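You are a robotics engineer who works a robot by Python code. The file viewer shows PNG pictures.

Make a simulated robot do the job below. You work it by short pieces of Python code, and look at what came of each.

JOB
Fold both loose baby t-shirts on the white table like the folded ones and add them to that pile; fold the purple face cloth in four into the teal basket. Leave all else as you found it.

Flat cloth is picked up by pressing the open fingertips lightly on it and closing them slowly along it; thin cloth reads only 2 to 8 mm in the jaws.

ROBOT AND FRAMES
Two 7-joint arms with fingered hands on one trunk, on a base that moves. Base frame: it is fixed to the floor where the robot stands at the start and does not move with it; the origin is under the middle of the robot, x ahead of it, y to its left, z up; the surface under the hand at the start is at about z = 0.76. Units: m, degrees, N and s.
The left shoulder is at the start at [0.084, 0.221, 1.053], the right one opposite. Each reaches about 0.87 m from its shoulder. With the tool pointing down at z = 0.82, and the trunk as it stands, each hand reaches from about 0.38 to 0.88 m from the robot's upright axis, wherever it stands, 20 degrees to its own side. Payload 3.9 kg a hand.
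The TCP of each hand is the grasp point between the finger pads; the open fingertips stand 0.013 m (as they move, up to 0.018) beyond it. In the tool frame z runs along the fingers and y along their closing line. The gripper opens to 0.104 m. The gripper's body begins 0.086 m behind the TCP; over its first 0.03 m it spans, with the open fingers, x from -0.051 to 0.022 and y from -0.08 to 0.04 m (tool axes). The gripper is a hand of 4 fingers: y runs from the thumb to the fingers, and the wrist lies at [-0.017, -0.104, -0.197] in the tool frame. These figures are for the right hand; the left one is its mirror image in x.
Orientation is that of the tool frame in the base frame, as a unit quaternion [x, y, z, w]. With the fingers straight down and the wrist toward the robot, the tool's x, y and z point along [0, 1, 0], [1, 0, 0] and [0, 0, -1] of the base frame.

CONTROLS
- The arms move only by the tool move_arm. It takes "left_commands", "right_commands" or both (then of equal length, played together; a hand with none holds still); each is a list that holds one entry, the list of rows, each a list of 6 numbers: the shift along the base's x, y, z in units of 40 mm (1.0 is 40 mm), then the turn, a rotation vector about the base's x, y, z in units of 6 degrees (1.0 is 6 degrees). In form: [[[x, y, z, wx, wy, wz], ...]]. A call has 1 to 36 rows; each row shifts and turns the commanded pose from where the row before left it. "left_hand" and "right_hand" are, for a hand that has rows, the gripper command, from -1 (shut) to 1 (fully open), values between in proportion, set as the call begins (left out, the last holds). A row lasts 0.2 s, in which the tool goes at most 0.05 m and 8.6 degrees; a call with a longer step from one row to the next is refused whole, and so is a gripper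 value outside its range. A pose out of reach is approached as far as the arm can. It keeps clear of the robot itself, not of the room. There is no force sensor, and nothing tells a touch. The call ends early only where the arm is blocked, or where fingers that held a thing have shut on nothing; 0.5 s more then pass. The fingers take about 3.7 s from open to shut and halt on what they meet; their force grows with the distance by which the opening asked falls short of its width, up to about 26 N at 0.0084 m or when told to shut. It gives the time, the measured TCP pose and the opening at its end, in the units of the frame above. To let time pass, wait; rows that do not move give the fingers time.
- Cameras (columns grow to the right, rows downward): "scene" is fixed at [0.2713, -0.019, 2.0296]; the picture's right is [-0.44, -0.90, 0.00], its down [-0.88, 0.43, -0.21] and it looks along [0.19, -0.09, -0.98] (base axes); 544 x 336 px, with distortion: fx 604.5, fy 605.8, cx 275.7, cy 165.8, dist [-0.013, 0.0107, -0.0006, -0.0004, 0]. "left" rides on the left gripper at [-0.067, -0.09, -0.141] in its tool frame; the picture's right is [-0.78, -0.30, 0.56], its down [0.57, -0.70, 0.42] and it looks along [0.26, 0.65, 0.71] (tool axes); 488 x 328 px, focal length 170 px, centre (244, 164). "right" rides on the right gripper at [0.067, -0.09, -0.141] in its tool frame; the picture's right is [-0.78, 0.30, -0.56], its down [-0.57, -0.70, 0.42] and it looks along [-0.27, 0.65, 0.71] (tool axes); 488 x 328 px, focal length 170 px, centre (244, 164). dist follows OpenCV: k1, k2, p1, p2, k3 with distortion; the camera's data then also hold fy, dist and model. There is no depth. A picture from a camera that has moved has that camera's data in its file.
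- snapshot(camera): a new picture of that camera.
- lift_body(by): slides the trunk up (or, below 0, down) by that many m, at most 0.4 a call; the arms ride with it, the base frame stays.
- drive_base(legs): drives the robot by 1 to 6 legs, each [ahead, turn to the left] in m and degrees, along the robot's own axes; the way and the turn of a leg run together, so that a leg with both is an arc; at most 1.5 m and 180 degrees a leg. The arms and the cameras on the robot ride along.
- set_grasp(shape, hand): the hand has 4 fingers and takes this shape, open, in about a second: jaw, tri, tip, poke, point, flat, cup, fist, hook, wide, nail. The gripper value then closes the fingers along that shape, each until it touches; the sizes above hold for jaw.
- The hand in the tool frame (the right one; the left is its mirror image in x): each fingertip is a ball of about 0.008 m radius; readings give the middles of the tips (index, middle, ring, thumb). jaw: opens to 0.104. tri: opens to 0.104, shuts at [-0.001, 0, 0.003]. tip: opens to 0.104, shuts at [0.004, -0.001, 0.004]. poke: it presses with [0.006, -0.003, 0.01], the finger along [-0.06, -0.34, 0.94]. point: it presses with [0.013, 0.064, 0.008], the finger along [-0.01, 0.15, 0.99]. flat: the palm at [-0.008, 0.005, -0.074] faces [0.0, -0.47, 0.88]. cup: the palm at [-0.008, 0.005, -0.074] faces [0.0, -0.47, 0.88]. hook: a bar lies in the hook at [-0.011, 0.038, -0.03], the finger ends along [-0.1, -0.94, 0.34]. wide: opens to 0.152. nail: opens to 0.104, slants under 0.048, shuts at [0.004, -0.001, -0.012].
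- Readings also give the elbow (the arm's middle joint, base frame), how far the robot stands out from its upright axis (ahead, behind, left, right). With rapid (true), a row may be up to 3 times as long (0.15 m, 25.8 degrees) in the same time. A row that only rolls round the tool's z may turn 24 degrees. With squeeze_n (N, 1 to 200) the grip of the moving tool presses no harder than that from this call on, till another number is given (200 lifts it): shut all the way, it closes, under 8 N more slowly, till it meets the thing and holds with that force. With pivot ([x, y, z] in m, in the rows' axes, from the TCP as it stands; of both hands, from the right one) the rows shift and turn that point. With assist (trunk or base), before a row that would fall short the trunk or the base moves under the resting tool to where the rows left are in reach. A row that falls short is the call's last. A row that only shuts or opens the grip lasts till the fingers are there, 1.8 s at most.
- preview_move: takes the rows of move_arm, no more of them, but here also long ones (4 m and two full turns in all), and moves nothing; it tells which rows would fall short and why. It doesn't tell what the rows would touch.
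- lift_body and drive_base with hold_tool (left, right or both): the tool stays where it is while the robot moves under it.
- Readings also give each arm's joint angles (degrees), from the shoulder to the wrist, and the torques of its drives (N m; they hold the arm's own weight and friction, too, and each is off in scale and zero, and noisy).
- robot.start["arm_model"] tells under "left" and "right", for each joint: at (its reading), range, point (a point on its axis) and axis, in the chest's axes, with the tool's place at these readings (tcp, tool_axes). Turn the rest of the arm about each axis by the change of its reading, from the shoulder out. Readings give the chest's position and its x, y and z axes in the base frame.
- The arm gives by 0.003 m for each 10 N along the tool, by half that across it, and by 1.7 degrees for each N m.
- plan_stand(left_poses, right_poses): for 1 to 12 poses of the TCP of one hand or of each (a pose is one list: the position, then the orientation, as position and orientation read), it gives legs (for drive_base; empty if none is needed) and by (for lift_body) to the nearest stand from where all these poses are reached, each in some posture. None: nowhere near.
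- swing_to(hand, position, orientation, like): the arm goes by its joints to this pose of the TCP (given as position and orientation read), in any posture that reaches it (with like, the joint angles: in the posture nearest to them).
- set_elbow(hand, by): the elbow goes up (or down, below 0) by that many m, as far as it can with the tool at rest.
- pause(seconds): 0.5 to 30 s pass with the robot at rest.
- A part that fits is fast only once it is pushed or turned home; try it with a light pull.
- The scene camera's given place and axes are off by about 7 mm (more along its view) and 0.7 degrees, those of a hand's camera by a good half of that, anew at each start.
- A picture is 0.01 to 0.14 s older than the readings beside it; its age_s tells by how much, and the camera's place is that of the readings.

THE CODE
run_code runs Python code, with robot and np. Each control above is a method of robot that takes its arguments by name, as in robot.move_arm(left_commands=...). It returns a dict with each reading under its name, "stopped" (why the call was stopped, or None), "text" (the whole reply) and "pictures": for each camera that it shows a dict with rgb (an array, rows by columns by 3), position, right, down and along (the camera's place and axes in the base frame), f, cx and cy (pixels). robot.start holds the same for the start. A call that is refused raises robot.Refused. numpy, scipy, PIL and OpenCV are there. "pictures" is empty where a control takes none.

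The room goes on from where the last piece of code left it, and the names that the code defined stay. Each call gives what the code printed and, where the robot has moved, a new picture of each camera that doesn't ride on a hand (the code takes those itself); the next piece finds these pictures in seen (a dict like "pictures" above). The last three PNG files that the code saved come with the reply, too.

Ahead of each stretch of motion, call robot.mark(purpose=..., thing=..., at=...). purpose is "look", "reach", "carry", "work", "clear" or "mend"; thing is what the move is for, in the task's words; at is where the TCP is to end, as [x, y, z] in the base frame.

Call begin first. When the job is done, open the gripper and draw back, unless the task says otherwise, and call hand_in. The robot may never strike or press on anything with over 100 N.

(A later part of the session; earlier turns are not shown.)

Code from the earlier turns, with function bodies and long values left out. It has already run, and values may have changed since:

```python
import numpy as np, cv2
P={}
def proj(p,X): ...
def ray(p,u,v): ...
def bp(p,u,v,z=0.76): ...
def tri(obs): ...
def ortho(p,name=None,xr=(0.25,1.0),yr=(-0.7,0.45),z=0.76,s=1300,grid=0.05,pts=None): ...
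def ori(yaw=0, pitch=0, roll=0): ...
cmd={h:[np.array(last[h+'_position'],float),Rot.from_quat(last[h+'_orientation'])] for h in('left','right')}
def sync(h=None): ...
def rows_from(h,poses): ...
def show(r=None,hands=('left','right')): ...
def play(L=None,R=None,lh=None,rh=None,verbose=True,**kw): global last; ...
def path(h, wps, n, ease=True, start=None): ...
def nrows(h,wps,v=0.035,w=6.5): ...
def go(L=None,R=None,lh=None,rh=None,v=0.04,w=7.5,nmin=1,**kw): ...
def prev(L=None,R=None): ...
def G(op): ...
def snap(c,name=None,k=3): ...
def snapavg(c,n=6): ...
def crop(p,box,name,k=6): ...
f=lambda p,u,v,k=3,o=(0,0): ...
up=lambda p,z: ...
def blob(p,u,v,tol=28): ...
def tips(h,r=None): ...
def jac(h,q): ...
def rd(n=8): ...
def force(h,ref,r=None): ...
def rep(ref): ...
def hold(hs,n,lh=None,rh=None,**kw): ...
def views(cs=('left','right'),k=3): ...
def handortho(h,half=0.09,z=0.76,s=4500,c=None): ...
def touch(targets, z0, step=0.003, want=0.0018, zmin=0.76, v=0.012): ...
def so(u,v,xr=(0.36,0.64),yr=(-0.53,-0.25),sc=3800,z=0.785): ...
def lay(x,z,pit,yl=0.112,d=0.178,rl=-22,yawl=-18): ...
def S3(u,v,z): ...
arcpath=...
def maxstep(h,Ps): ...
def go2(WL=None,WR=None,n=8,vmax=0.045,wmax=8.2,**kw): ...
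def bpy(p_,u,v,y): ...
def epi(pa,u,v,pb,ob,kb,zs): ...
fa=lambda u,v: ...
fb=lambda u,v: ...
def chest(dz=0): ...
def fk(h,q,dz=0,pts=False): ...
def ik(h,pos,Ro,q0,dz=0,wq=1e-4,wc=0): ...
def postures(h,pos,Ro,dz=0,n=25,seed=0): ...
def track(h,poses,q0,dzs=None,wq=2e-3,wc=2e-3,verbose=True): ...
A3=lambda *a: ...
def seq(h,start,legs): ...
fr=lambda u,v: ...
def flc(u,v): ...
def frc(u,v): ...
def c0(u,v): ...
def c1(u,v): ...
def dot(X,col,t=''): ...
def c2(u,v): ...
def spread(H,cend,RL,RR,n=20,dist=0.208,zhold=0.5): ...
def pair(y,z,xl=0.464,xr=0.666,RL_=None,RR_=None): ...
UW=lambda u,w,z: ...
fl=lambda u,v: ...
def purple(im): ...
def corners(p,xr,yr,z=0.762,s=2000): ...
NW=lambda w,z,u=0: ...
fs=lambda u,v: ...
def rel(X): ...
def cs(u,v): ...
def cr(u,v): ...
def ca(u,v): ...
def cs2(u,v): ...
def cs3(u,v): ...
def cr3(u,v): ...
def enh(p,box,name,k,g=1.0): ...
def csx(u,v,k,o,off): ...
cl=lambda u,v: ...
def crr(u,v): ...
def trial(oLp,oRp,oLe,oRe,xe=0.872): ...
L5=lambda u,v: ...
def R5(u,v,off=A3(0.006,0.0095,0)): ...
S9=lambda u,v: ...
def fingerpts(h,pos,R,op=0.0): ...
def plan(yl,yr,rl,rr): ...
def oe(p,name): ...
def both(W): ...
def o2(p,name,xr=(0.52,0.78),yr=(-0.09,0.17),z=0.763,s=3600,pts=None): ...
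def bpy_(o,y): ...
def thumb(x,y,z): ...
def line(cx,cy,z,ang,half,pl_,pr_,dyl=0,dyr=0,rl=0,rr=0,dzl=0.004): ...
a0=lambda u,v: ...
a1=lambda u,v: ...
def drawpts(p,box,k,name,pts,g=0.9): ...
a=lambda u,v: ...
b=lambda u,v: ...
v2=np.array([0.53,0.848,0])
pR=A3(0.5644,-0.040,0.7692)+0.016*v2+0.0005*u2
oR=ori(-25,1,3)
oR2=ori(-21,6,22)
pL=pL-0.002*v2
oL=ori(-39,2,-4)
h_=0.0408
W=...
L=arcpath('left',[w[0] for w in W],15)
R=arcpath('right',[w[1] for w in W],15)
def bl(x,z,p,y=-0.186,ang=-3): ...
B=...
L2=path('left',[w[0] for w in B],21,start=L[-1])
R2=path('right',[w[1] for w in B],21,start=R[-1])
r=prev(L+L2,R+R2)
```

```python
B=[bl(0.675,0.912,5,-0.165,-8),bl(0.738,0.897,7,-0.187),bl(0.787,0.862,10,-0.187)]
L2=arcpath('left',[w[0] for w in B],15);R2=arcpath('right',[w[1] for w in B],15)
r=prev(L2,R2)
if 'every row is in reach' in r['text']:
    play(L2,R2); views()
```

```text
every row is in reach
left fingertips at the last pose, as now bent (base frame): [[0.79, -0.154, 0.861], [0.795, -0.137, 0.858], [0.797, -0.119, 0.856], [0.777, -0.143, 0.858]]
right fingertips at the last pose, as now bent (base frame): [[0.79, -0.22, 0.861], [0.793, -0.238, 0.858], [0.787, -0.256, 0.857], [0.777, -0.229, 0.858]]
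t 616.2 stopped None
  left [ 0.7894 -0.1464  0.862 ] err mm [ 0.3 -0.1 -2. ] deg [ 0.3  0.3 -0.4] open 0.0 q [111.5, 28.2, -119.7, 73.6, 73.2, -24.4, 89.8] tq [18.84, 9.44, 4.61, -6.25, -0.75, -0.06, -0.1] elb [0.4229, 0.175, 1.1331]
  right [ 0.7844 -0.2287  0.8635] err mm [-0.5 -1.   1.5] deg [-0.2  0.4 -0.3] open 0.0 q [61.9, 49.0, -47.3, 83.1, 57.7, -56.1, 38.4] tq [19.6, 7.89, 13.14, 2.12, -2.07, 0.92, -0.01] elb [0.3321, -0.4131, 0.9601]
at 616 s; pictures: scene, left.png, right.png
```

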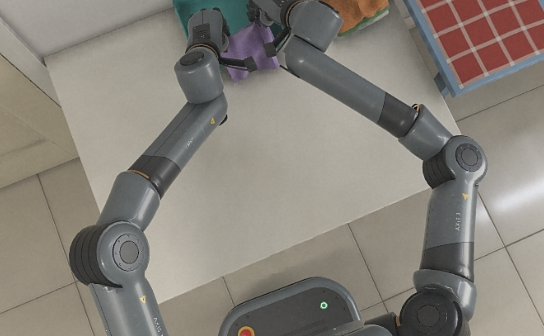

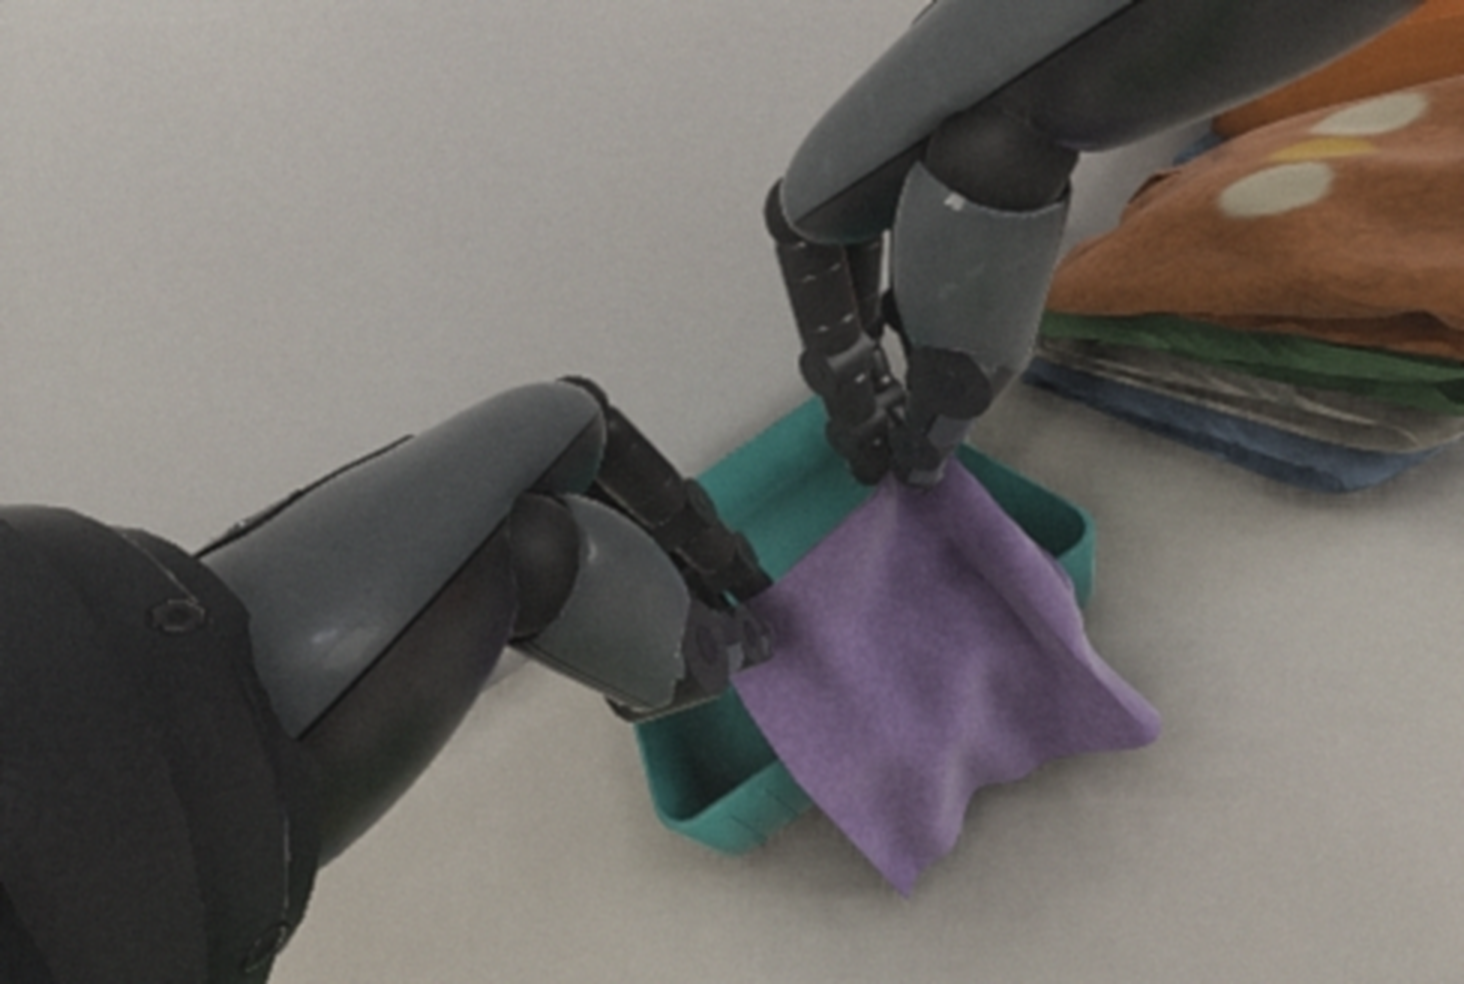

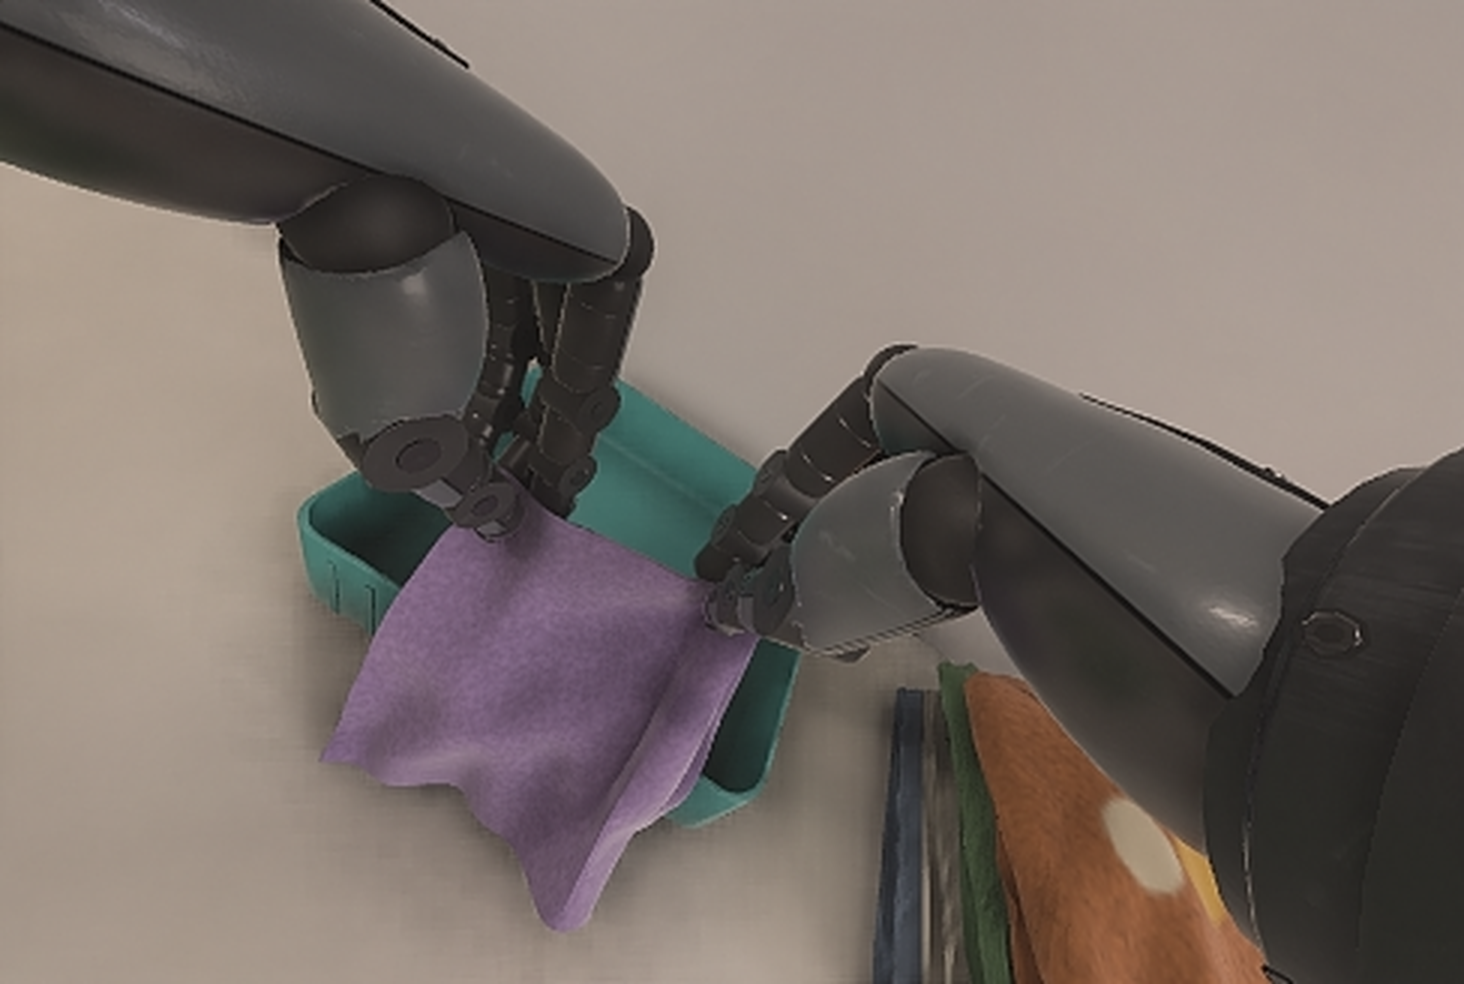

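```python
h_=0.0404
B=[bl(0.823,0.828,14,-0.188),bl(0.855,0.803,19,-0.189),bl(0.884,0.786,24,-0.190)]
L2=arcpath('left',[w[0] for w in B],15);R2=arcpath('right',[w[1] for w in B],15)
r=prev(L2,R2)
if 'every row is in reach' in r['text']:
    play(L2,R2); views()
    oe(P['right'],'a.png')
```

```text
every row is in reach
left fingertips at the last pose, as now bent (base frame): [[0.888, -0.158, 0.786], [0.893, -0.141, 0.783], [0.894, -0.123, 0.78], [0.876, -0.147, 0.779]]
right fingertips at the last pose, as now bent (base frame): [[0.888, -0.223, 0.787], [0.892, -0.24, 0.784], [0.884, -0.259, 0.781], [0.877, -0.233, 0.782]]
t 619.8 stopped None
  left [ 0.8865 -0.1499  0.7888] err mm [ 0.4 -0.2  0.8] deg [0.2 0.3 0.2] open 0.0 q [88.4, 6.6, -121.3, 27.8, 54.6, -12.4, 98.3] tq [18.34, 5.93, 1.85, -5.8, -0.21, 0.02, -0.16] elb [0.4239, 0.1079, 0.982]
  right [ 0.8809 -0.2308  0.7883] err mm [-1.  -0.5  2.3] deg [-0.   0.2 -0.2] open 0.0 q [62.3, 32.0, -50.9, 53.1, 46.3, -28.4, 34.4] tq [22.16, 6.75, 9.64, 4.4, -1.44, 1.28, 0.04] elb [0.364, -0.3409, 0.923]
at 621 s; pictures: scene, left.png, right.png, a.png
```

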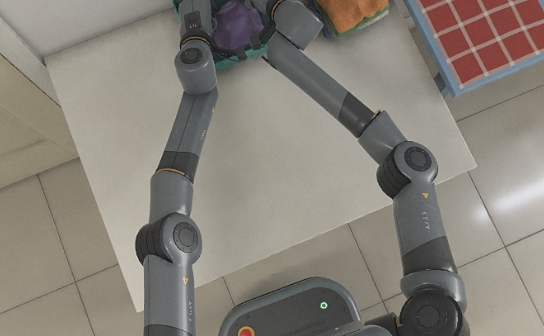

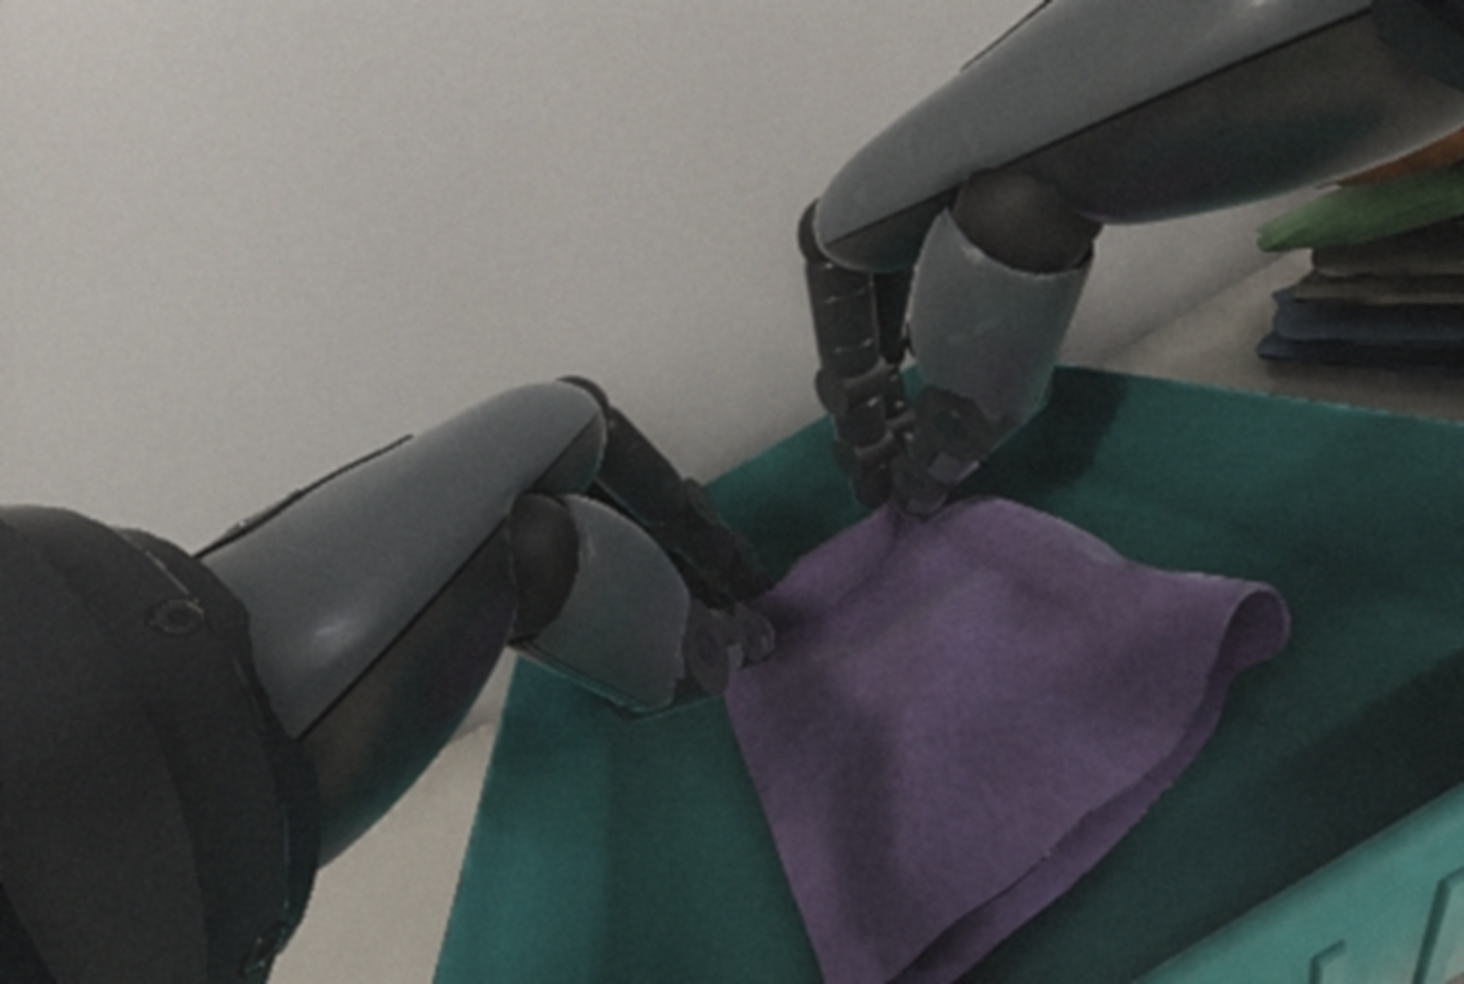

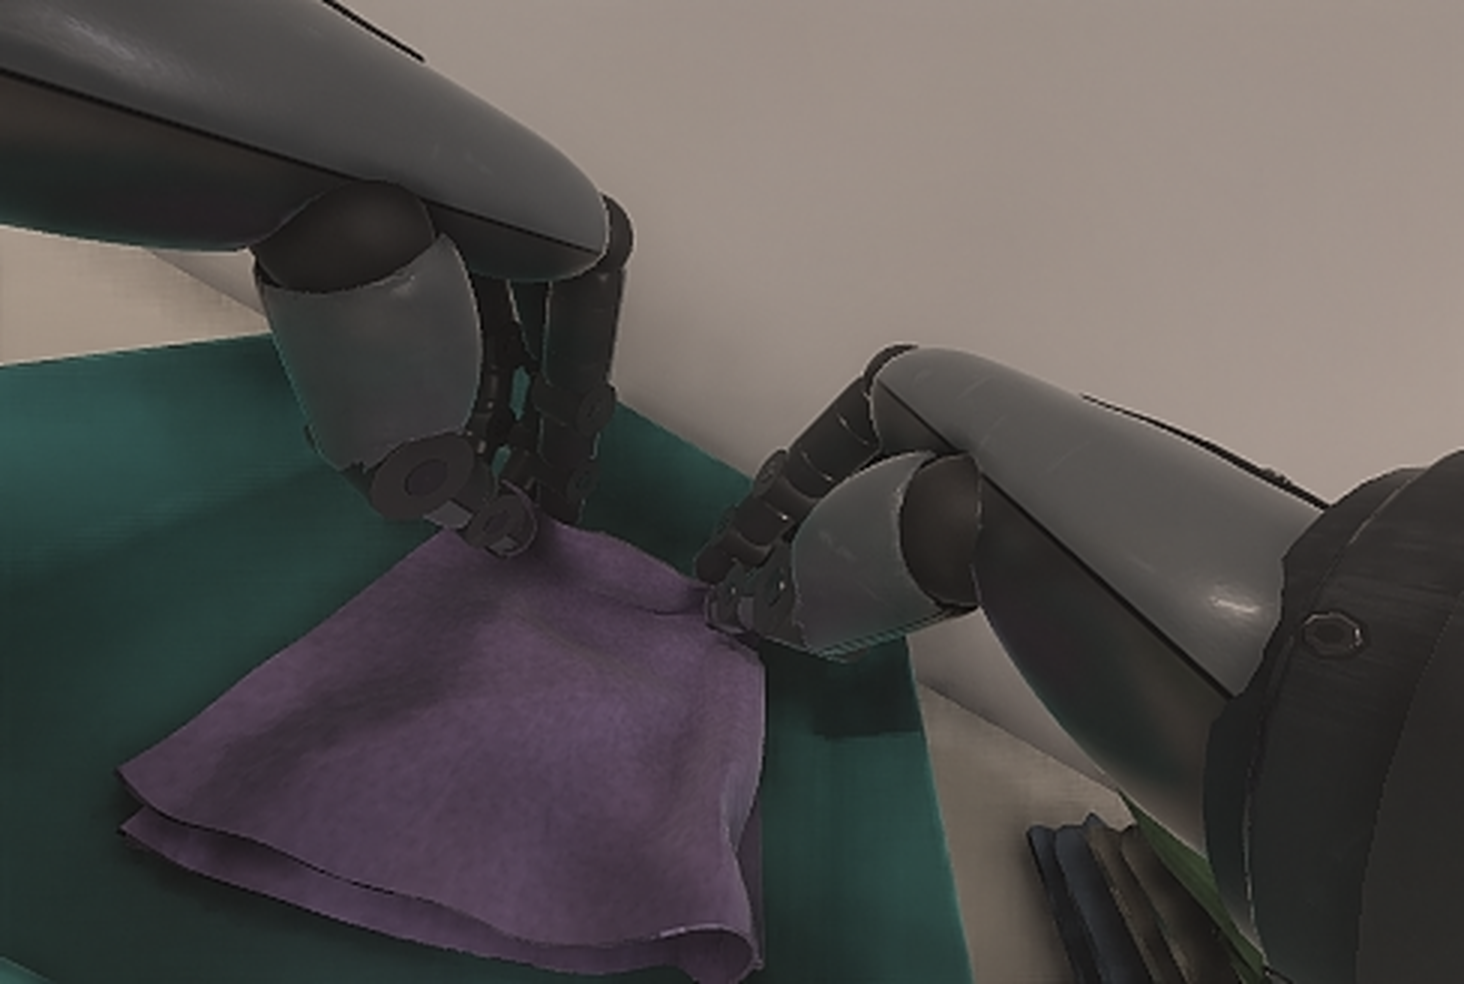

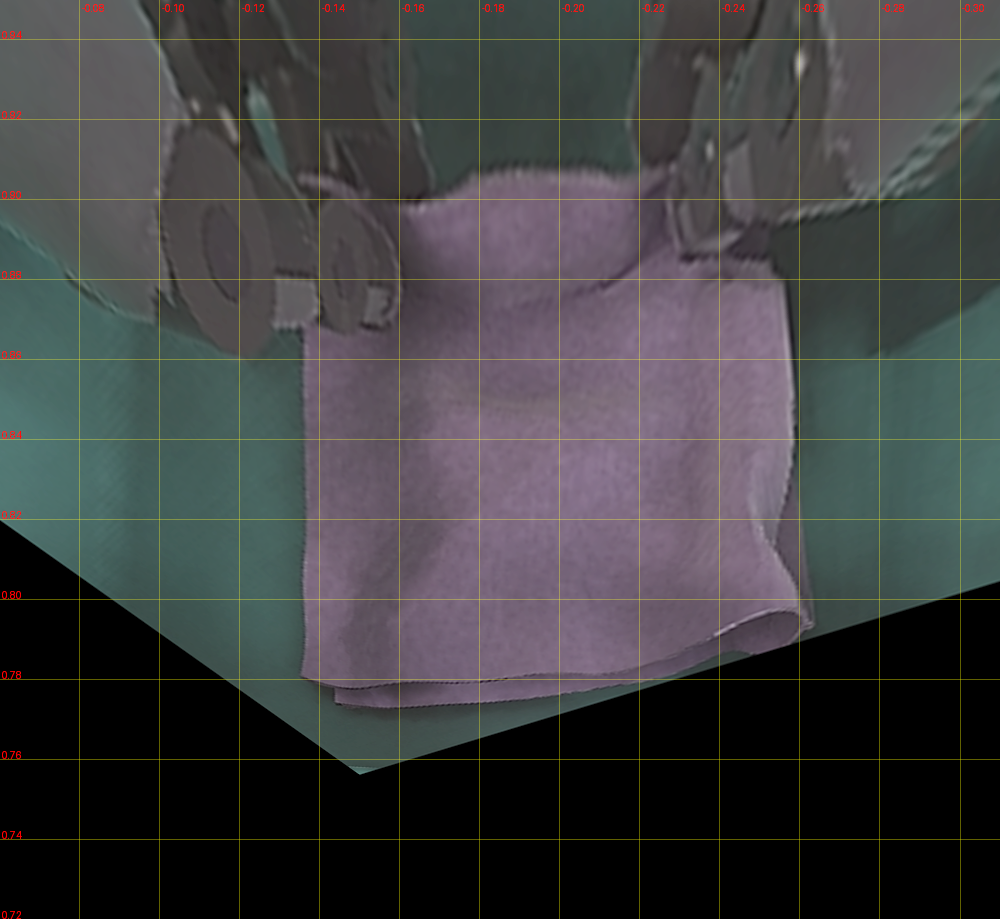

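```python
robot.mark(purpose='clear',thing='purple face cloth',at=[0.66,-0.27,0.93])
pL,oL=cmd['left']; pR,oR=cmd['right']
dz=A3(-0.002,0,0.005)
L=path('left',[(pL+dz,oL)],4); R=path('right',[(pR+dz*0.6,oR)],4)
play(L,R,G(0.016),G(0.016))
L=path('left',[(pL+[-0.006,0.002,0.035],oL),(pL+[-0.045,0.012,0.075],ori(-17,22,-12))],8)
R=path('right',[(pR+[-0.006,-0.002,0.035],oR),(pR+[-0.045,-0.012,0.075],ori(8,20,10))],8)
play(L,R)
views()
```

```text
t 622.0 stopped None
  left [ 0.8847 -0.15    0.7915] err mm [ 0.6 -0.3 -1.5] deg [0.2 0.4 0.3] open 0.0166 q [89.1, 8.8, -119.5, 31.4, 49.8, -13.5, 101.7] tq [20.92, 7.14, 2.8, -6.33, -0.26, 0.07, -0.08] elb [0.427, 0.1159, 0.9901]
  right [ 0.8801 -0.2311  0.7902] err mm [-0.6 -0.8  1.2] deg [-0.   0.2 -0.1] open 0.0158 q [62.2, 32.4, -50.7, 54.0, 45.9, -28.9, 34.9] tq [22.58, 5.73, 9.69, 4.03, -1.31, 1.27, 0.02] elb [0.3628, -0.3428, 0.9229]
t 624.1 stopped None
  left [ 0.8425 -0.1373  0.8616] err mm [ 1.4  0.4 -1.4] deg [ 0.1 -0.1  0.2] open 0.0166 q [102.4, 26.9, -116.1, 63.0, 49.4, -21.2, 101.3] tq [20.65, 6.98, 5.32, -6.41, -0.43, 0.07, -0.09] elb [0.436, 0.181, 1.0859]
  right [ 0.8363 -0.2433  0.8628] err mm [-0.6 -1.   1.8] deg [ 0.   0.3 -0.2] open 0.0149 q [62.7, 45.1, -48.8, 72.9, 53.6, -42.4, 34.4] tq [21.82, 6.23, 12.3, 2.94, -1.28, 1.11, -0.01] elb [0.3428, -0.3971, 0.9531]
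at 624 s; pictures: scene, left.png, right.png
```

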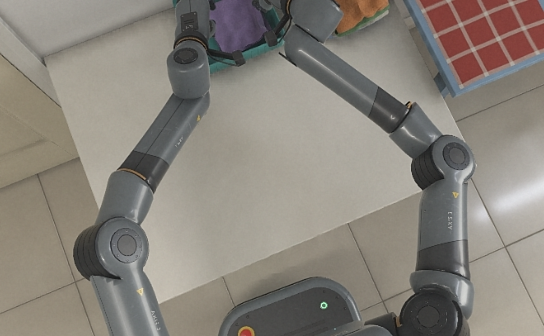

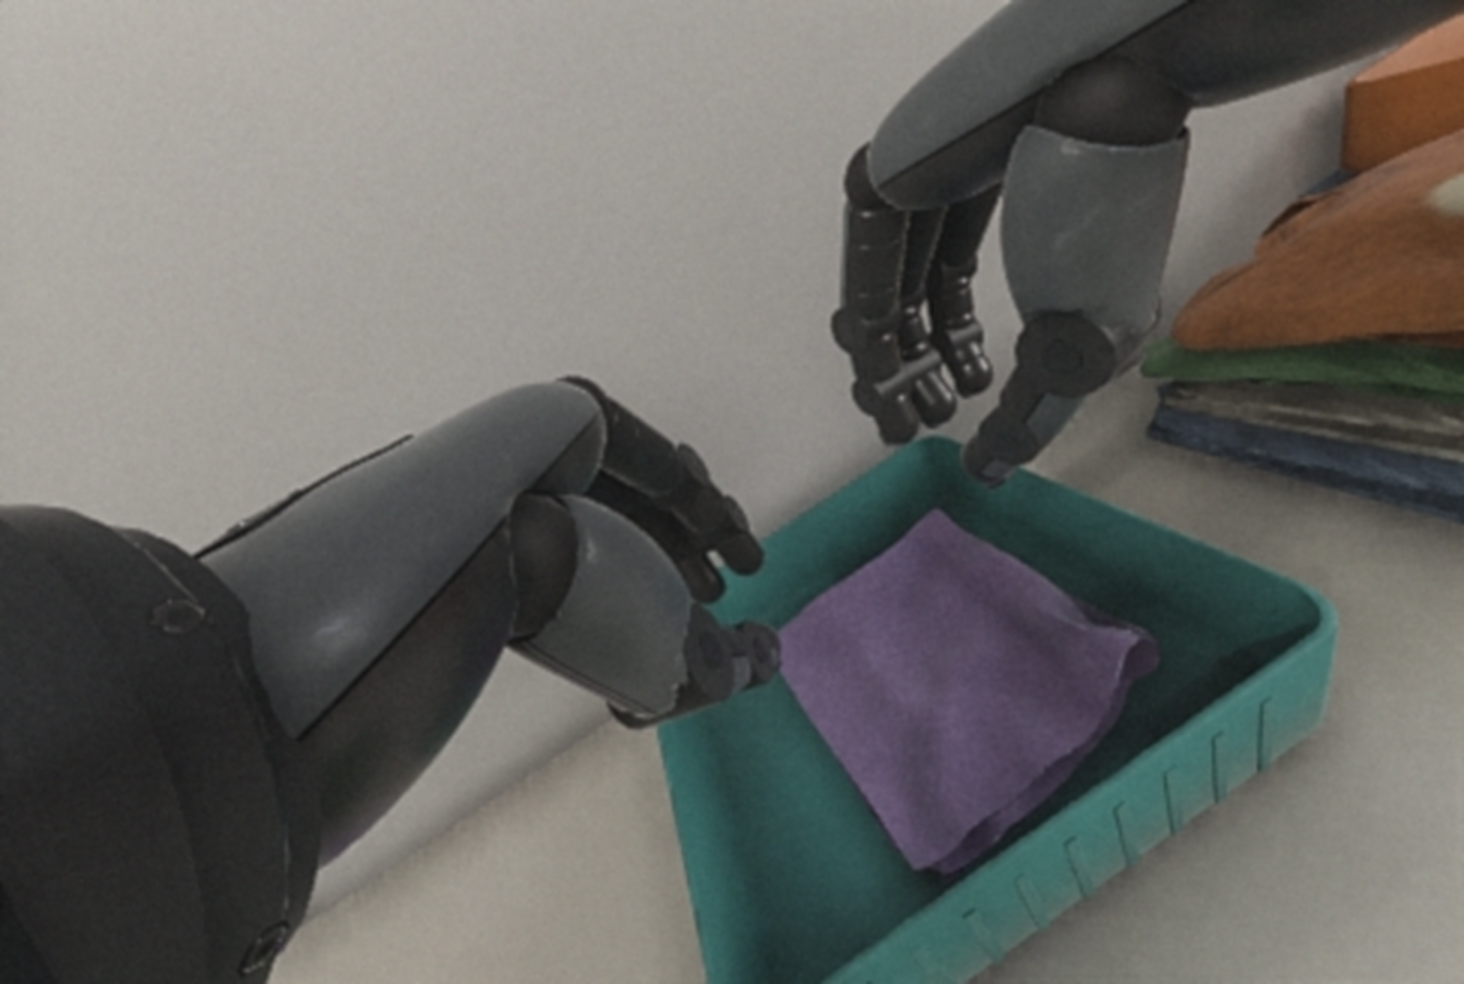

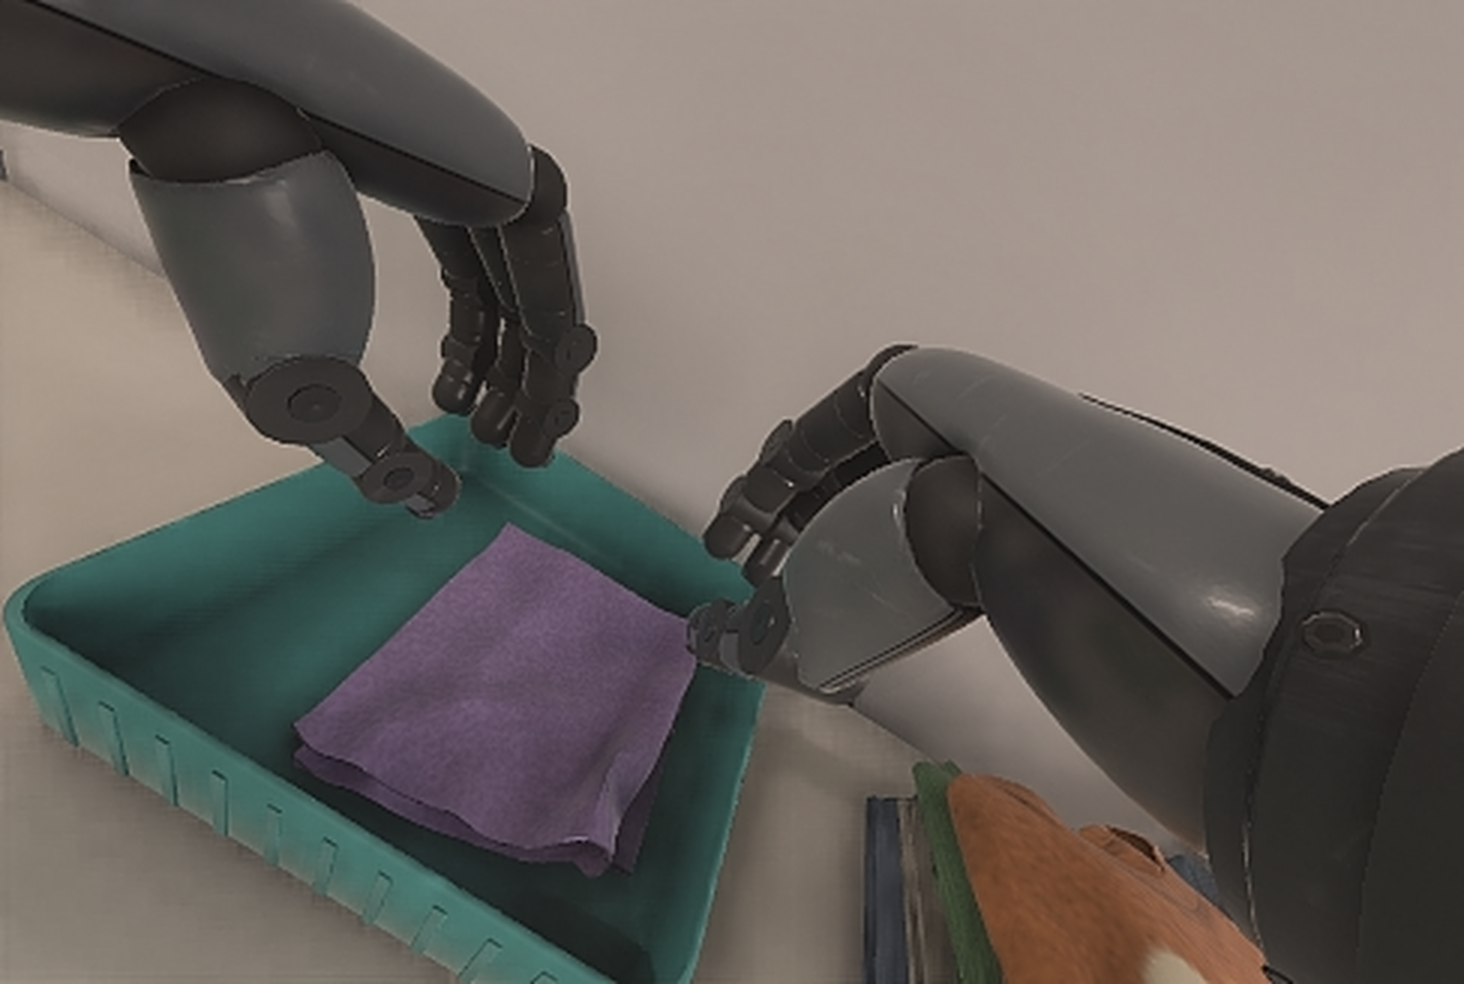

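```python
pl=snapavg('left',8); pr=snapavg('right',8); ps=snapavg('scene',8)
enh(pl,(250,160,400,300),'a.png',7,0.8); enh(pr,(85,165,245,300),'b.png',7,0.8); oe(pr,'c.png')
a=lambda u,v:f(pl,u,v); b=lambda u,v:f(pr,u,v)
for n,o in dict(nl_top=[a(916,869),b(294,724)],nl_2=[a(943,872),b(294,757)],loop=[a(1140,638),b(585,838)],fl=[a(779,631),b(509,523)]).items():
    X,e=tri(o); print(n,np.round(X,4),e)
print(corners(pr,(0.72,0.95),(-0.31,-0.06),0.772,3000))
```

```text
nl_top [ 0.7837 -0.1383  0.7654] [array([2.2, 2.9]), array([ 2.3, -2.9])]
nl_2 [ 0.7779 -0.1455  0.7633] [array([3.5, 4.2]), array([ 3.3, -4.5])]
loop [ 0.7816 -0.2393  0.7979] [array([4.2, 2.9]), array([ 1.7, -4.6])]
fl [ 0.882  -0.1448  0.7957] [array([0.9, 1.2]), array([ 0.7, -1.3])]
(array([[ 0.906 , -0.2463],
       [ 0.9013, -0.1383],
       [ 0.7777, -0.1423],
       [ 0.771 , -0.15  ],
       [ 0.7717, -0.2003],
       [ 0.782 , -0.2523],
       [ 0.7973, -0.2543],
       [ 0.8077, -0.2473],
       [ 0.808 , -0.2513],
       [ 0.825 , -0.2577],
       [ 0.8813, -0.2593]]), 0.014877777777777778)
at 624 s; pictures: a.png, b.png, c.png
```

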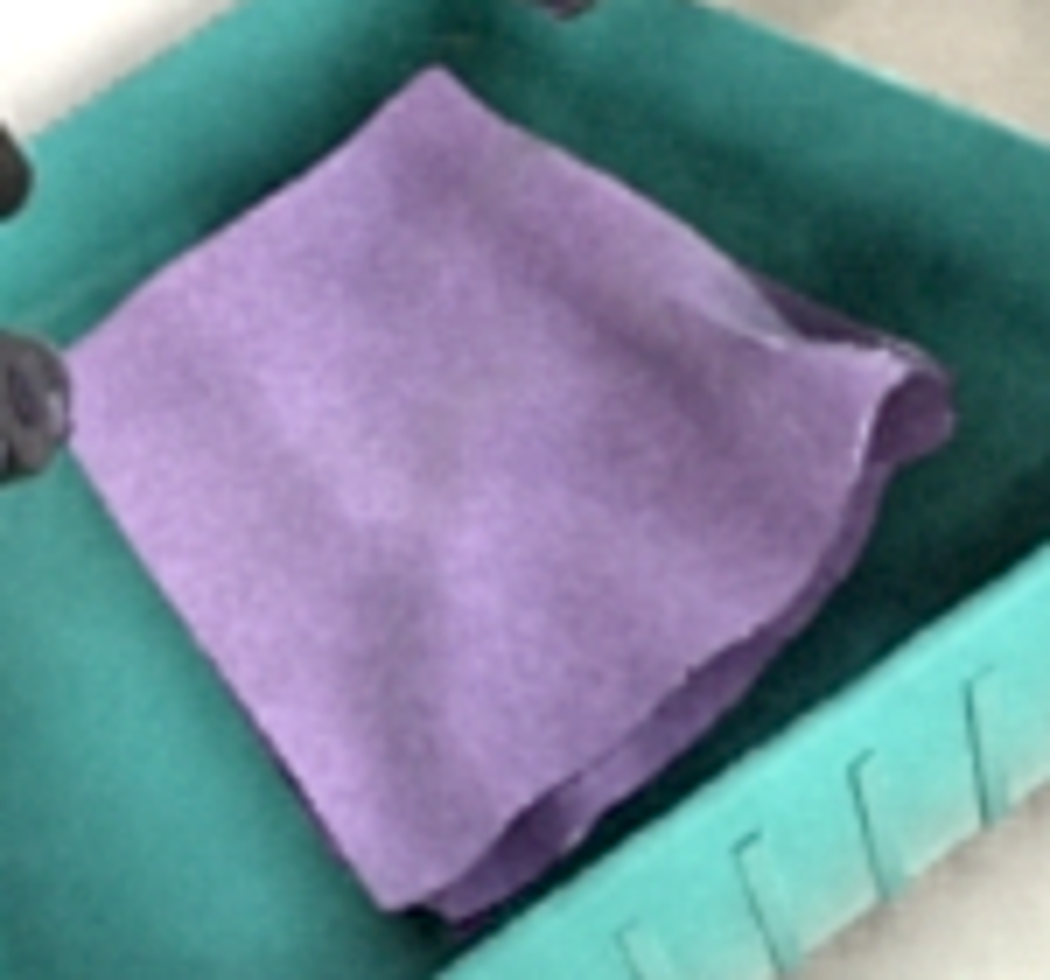

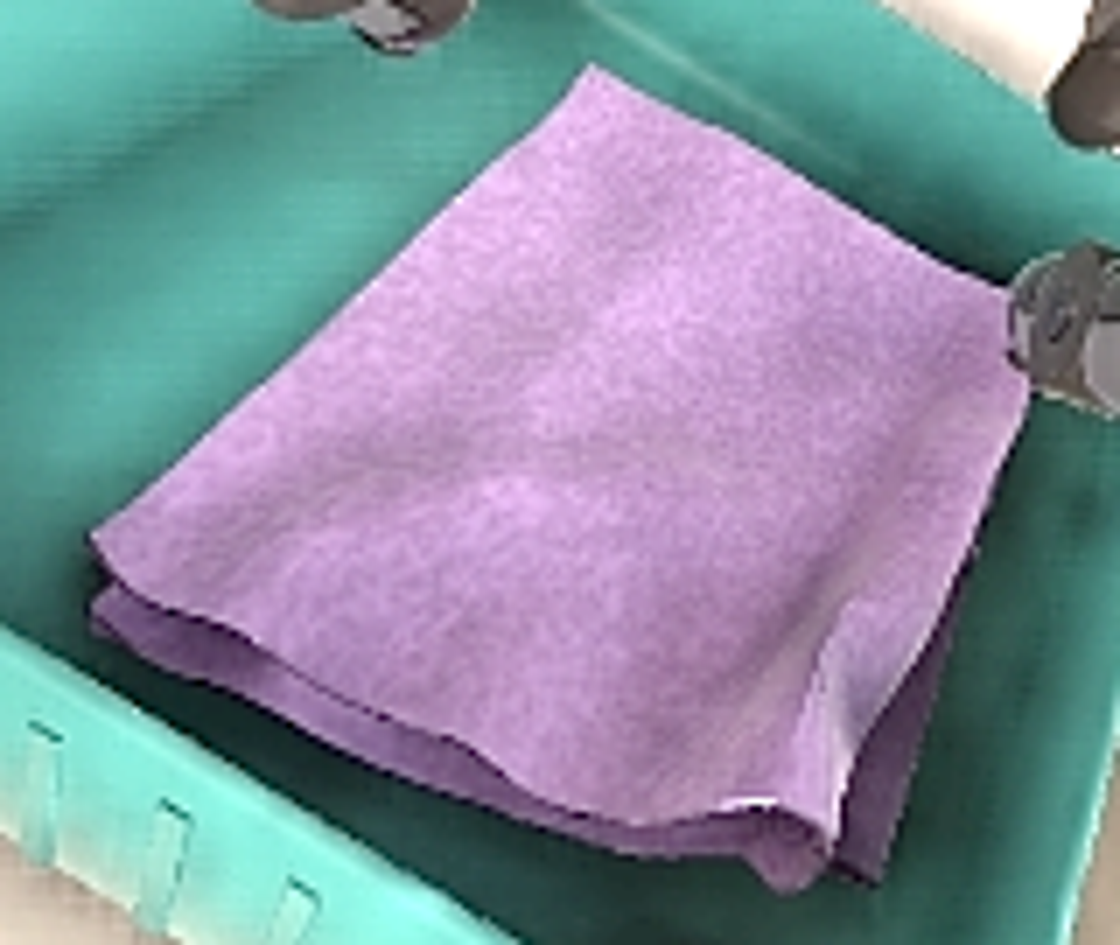

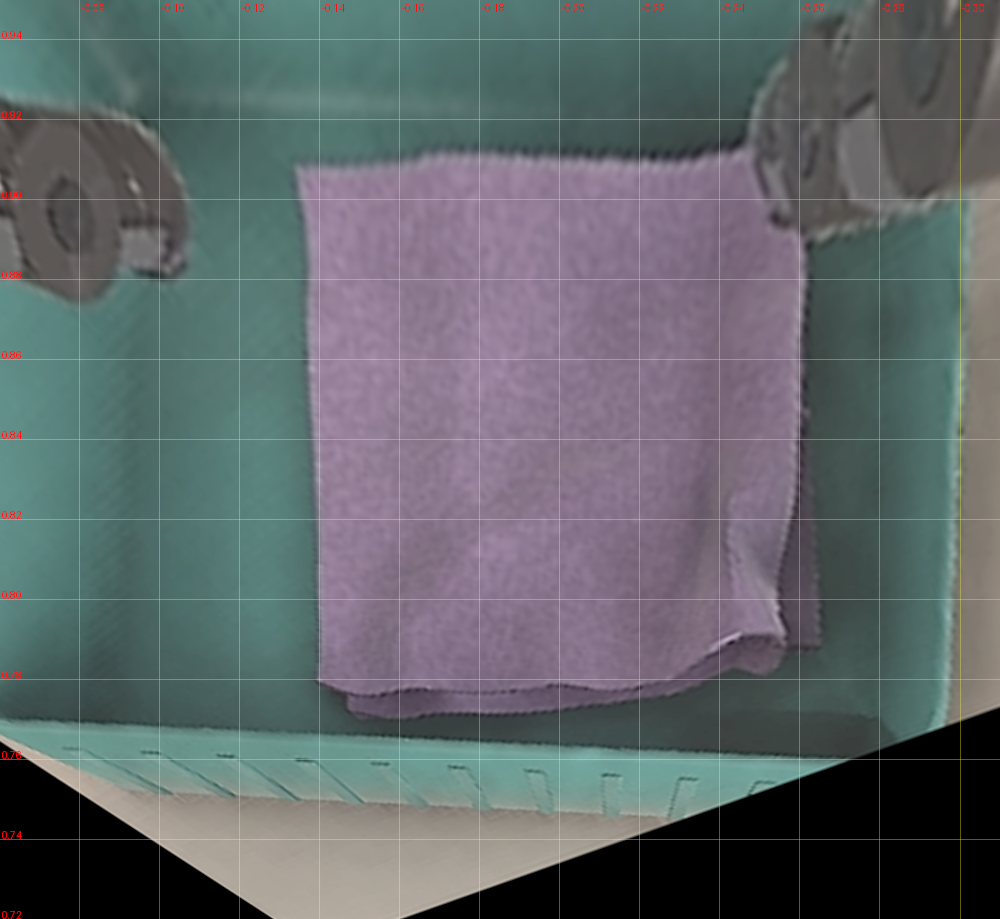

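```python
oP=ori(0,-7,-5)
R=path('right',[(A3(0.812,-0.232,0.84),ori(2,2,-2)),(A3(0.800,-0.229,0.812),oP),(A3(0.800,-0.235,0.7815),oP)],14)
L=path('left',[(A3(0.78,-0.07,0.90),ori(-18,14,-10)),(A3(0.64,0.12,0.92),ori(-15,6,-4))],14)
r=prev(L,R)
if 'every row is in reach' in r['text']:
    robot.mark(purpose='work',thing='purple face cloth',at=[0.80,-0.235,0.779])
    play(L,R,G(0.06),G(0.003))
    print(np.round(tips('right'),4))
    views()
```

```text
every row is in reach
left fingertips at the last pose, as now bent (base frame): [[0.654, 0.108, 0.917], [0.659, 0.127, 0.916], [0.664, 0.146, 0.918], [0.625, 0.124, 0.914]]
right fingertips at the last pose, as now bent (base frame): [[0.815, -0.228, 0.776], [0.815, -0.247, 0.778], [0.815, -0.267, 0.784], [0.782, -0.236, 0.782]]
t 627.3 stopped None
  left [0.6409 0.1198 0.918 ] err mm [ 0.9 -0.2 -2. ] deg [-0.1  0.2 -0.1] open 0.0587 q [125.2, 86.7, -123.1, 127.2, 71.0, -39.9, 66.9] tq [12.22, 0.11, 7.67, -4.6, -1.03, 0.33, -0.08] elb [0.2789, 0.4199, 1.174]
  right [ 0.7995 -0.2355  0.7832] err mm [-0.5 -0.5  1.7] deg [-0.1  0.1 -0.3] open 0.002 q [72.8, 32.7, -59.7, 56.3, 55.8, -67.9, 32.8] tq [22.23, 6.38, 10.02, 2.58, -1.66, 0.55, 0.04] elb [0.382, -0.3291, 0.9719]
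[[ 0.8083 -0.2282  0.7766]
 [ 0.8075 -0.2469  0.7797]
 [ 0.8089 -0.2659  0.7855]
 [ 0.7896 -0.235   0.7818]]
at 627 s; pictures: scene, left.png, right.png
```

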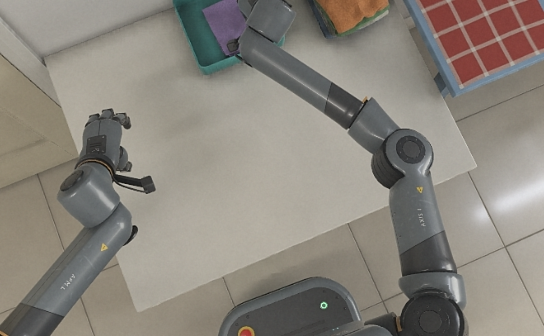

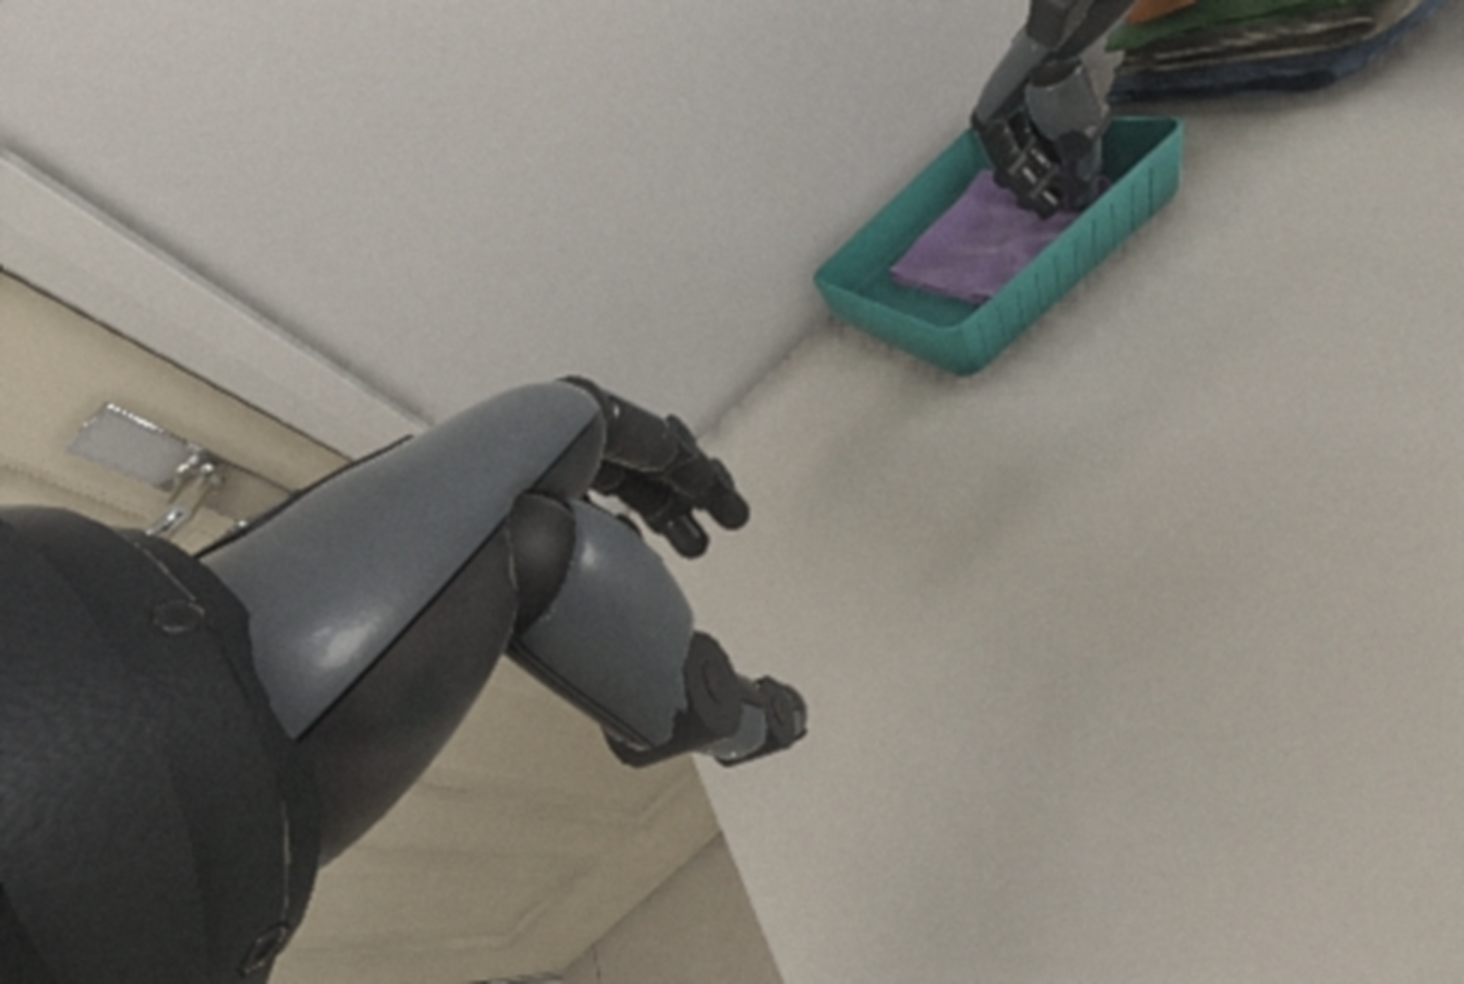

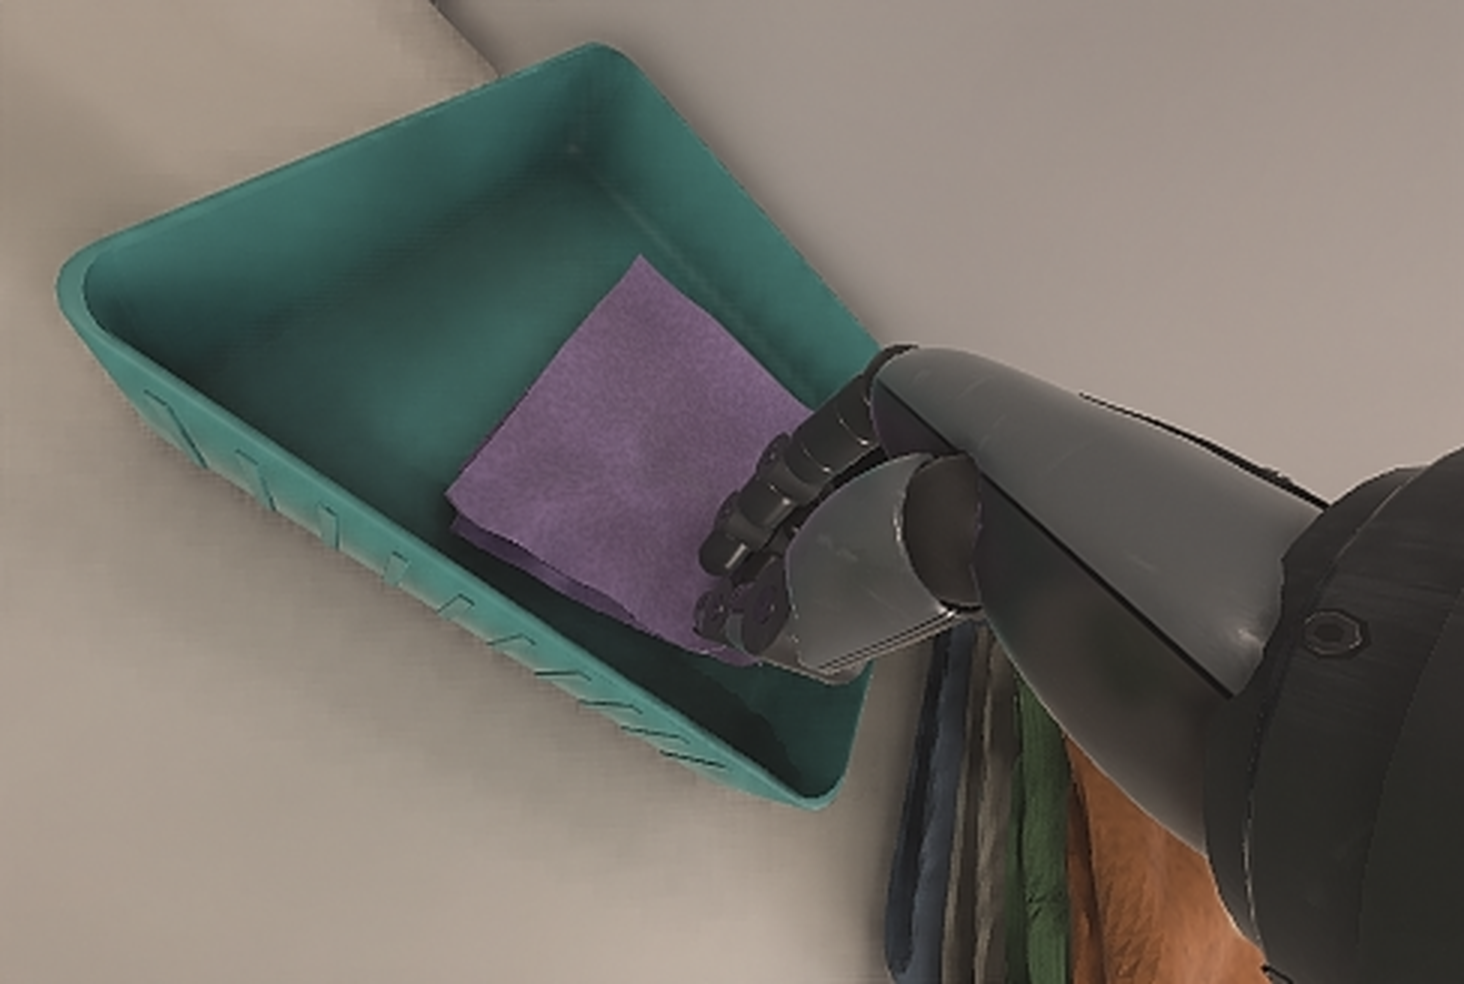

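```python
R=path('right',[(A3(0.799,-0.239,0.778),ori(0,-5,-4))],3)
play(R=R)
robot.mark(purpose='clear',thing='purple face cloth',at=[0.60,-0.27,0.93])
R=path('right',[(A3(0.799,-0.237,0.81),ori(0,-5,-4)),(A3(0.785,-0.238,0.865),ori(0,0,-2))],7)
play(R=R,verbose=False)
pr=snapavg('right',4); enh(pr,(100,100,290,280),'a.png',6,0.8)
R=path('right',[(A3(0.72,-0.25,0.905),ori(3,4,0)),(A3(0.60,-0.27,0.93),ori(6,8,0))],12)
play([tuple(cmd['left'])]*12,R,1,1)
views()
```

```text
t 628.4 stopped None
  right [ 0.7987 -0.2396  0.7796] err mm [-0.3 -0.6  1.6] deg [-0.2  0.  -0.1] open 0.002 q [70.6, 35.0, -59.0, 60.3, 54.3, -65.9, 34.2] tq [21.88, 6.43, 10.57, 2.43, -1.68, 0.73, 0.03] elb [0.3749, -0.3422, 0.9652]
t 633.2 stopped None
  left [0.6411 0.1197 0.9187] err mm [ 1.1 -0.3 -1.3] deg [-0.1  0.2 -0.1] open 0.103 q [125.4, 86.7, -122.9, 127.1, 71.4, -40.0, 66.6] tq [12.14, -0.55, 7.16, -4.19, -1.13, 0.34, -0.02] elb [0.279, 0.4189, 1.1731]
  right [ 0.5996 -0.2704  0.9313] err mm [-0.4 -0.4  1.3] deg [-0.   0.1 -0.1] open 0.0941 q [47.8, 81.4, -33.1, 127.7, 63.8, -68.7, 49.3] tq [12.61, 7.83, 13.54, -0.44, -1.68, 0.79, 0.0] elb [0.2037, -0.5089, 1.017]
at 634 s; pictures: scene, a.png, left.png, right.png
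```

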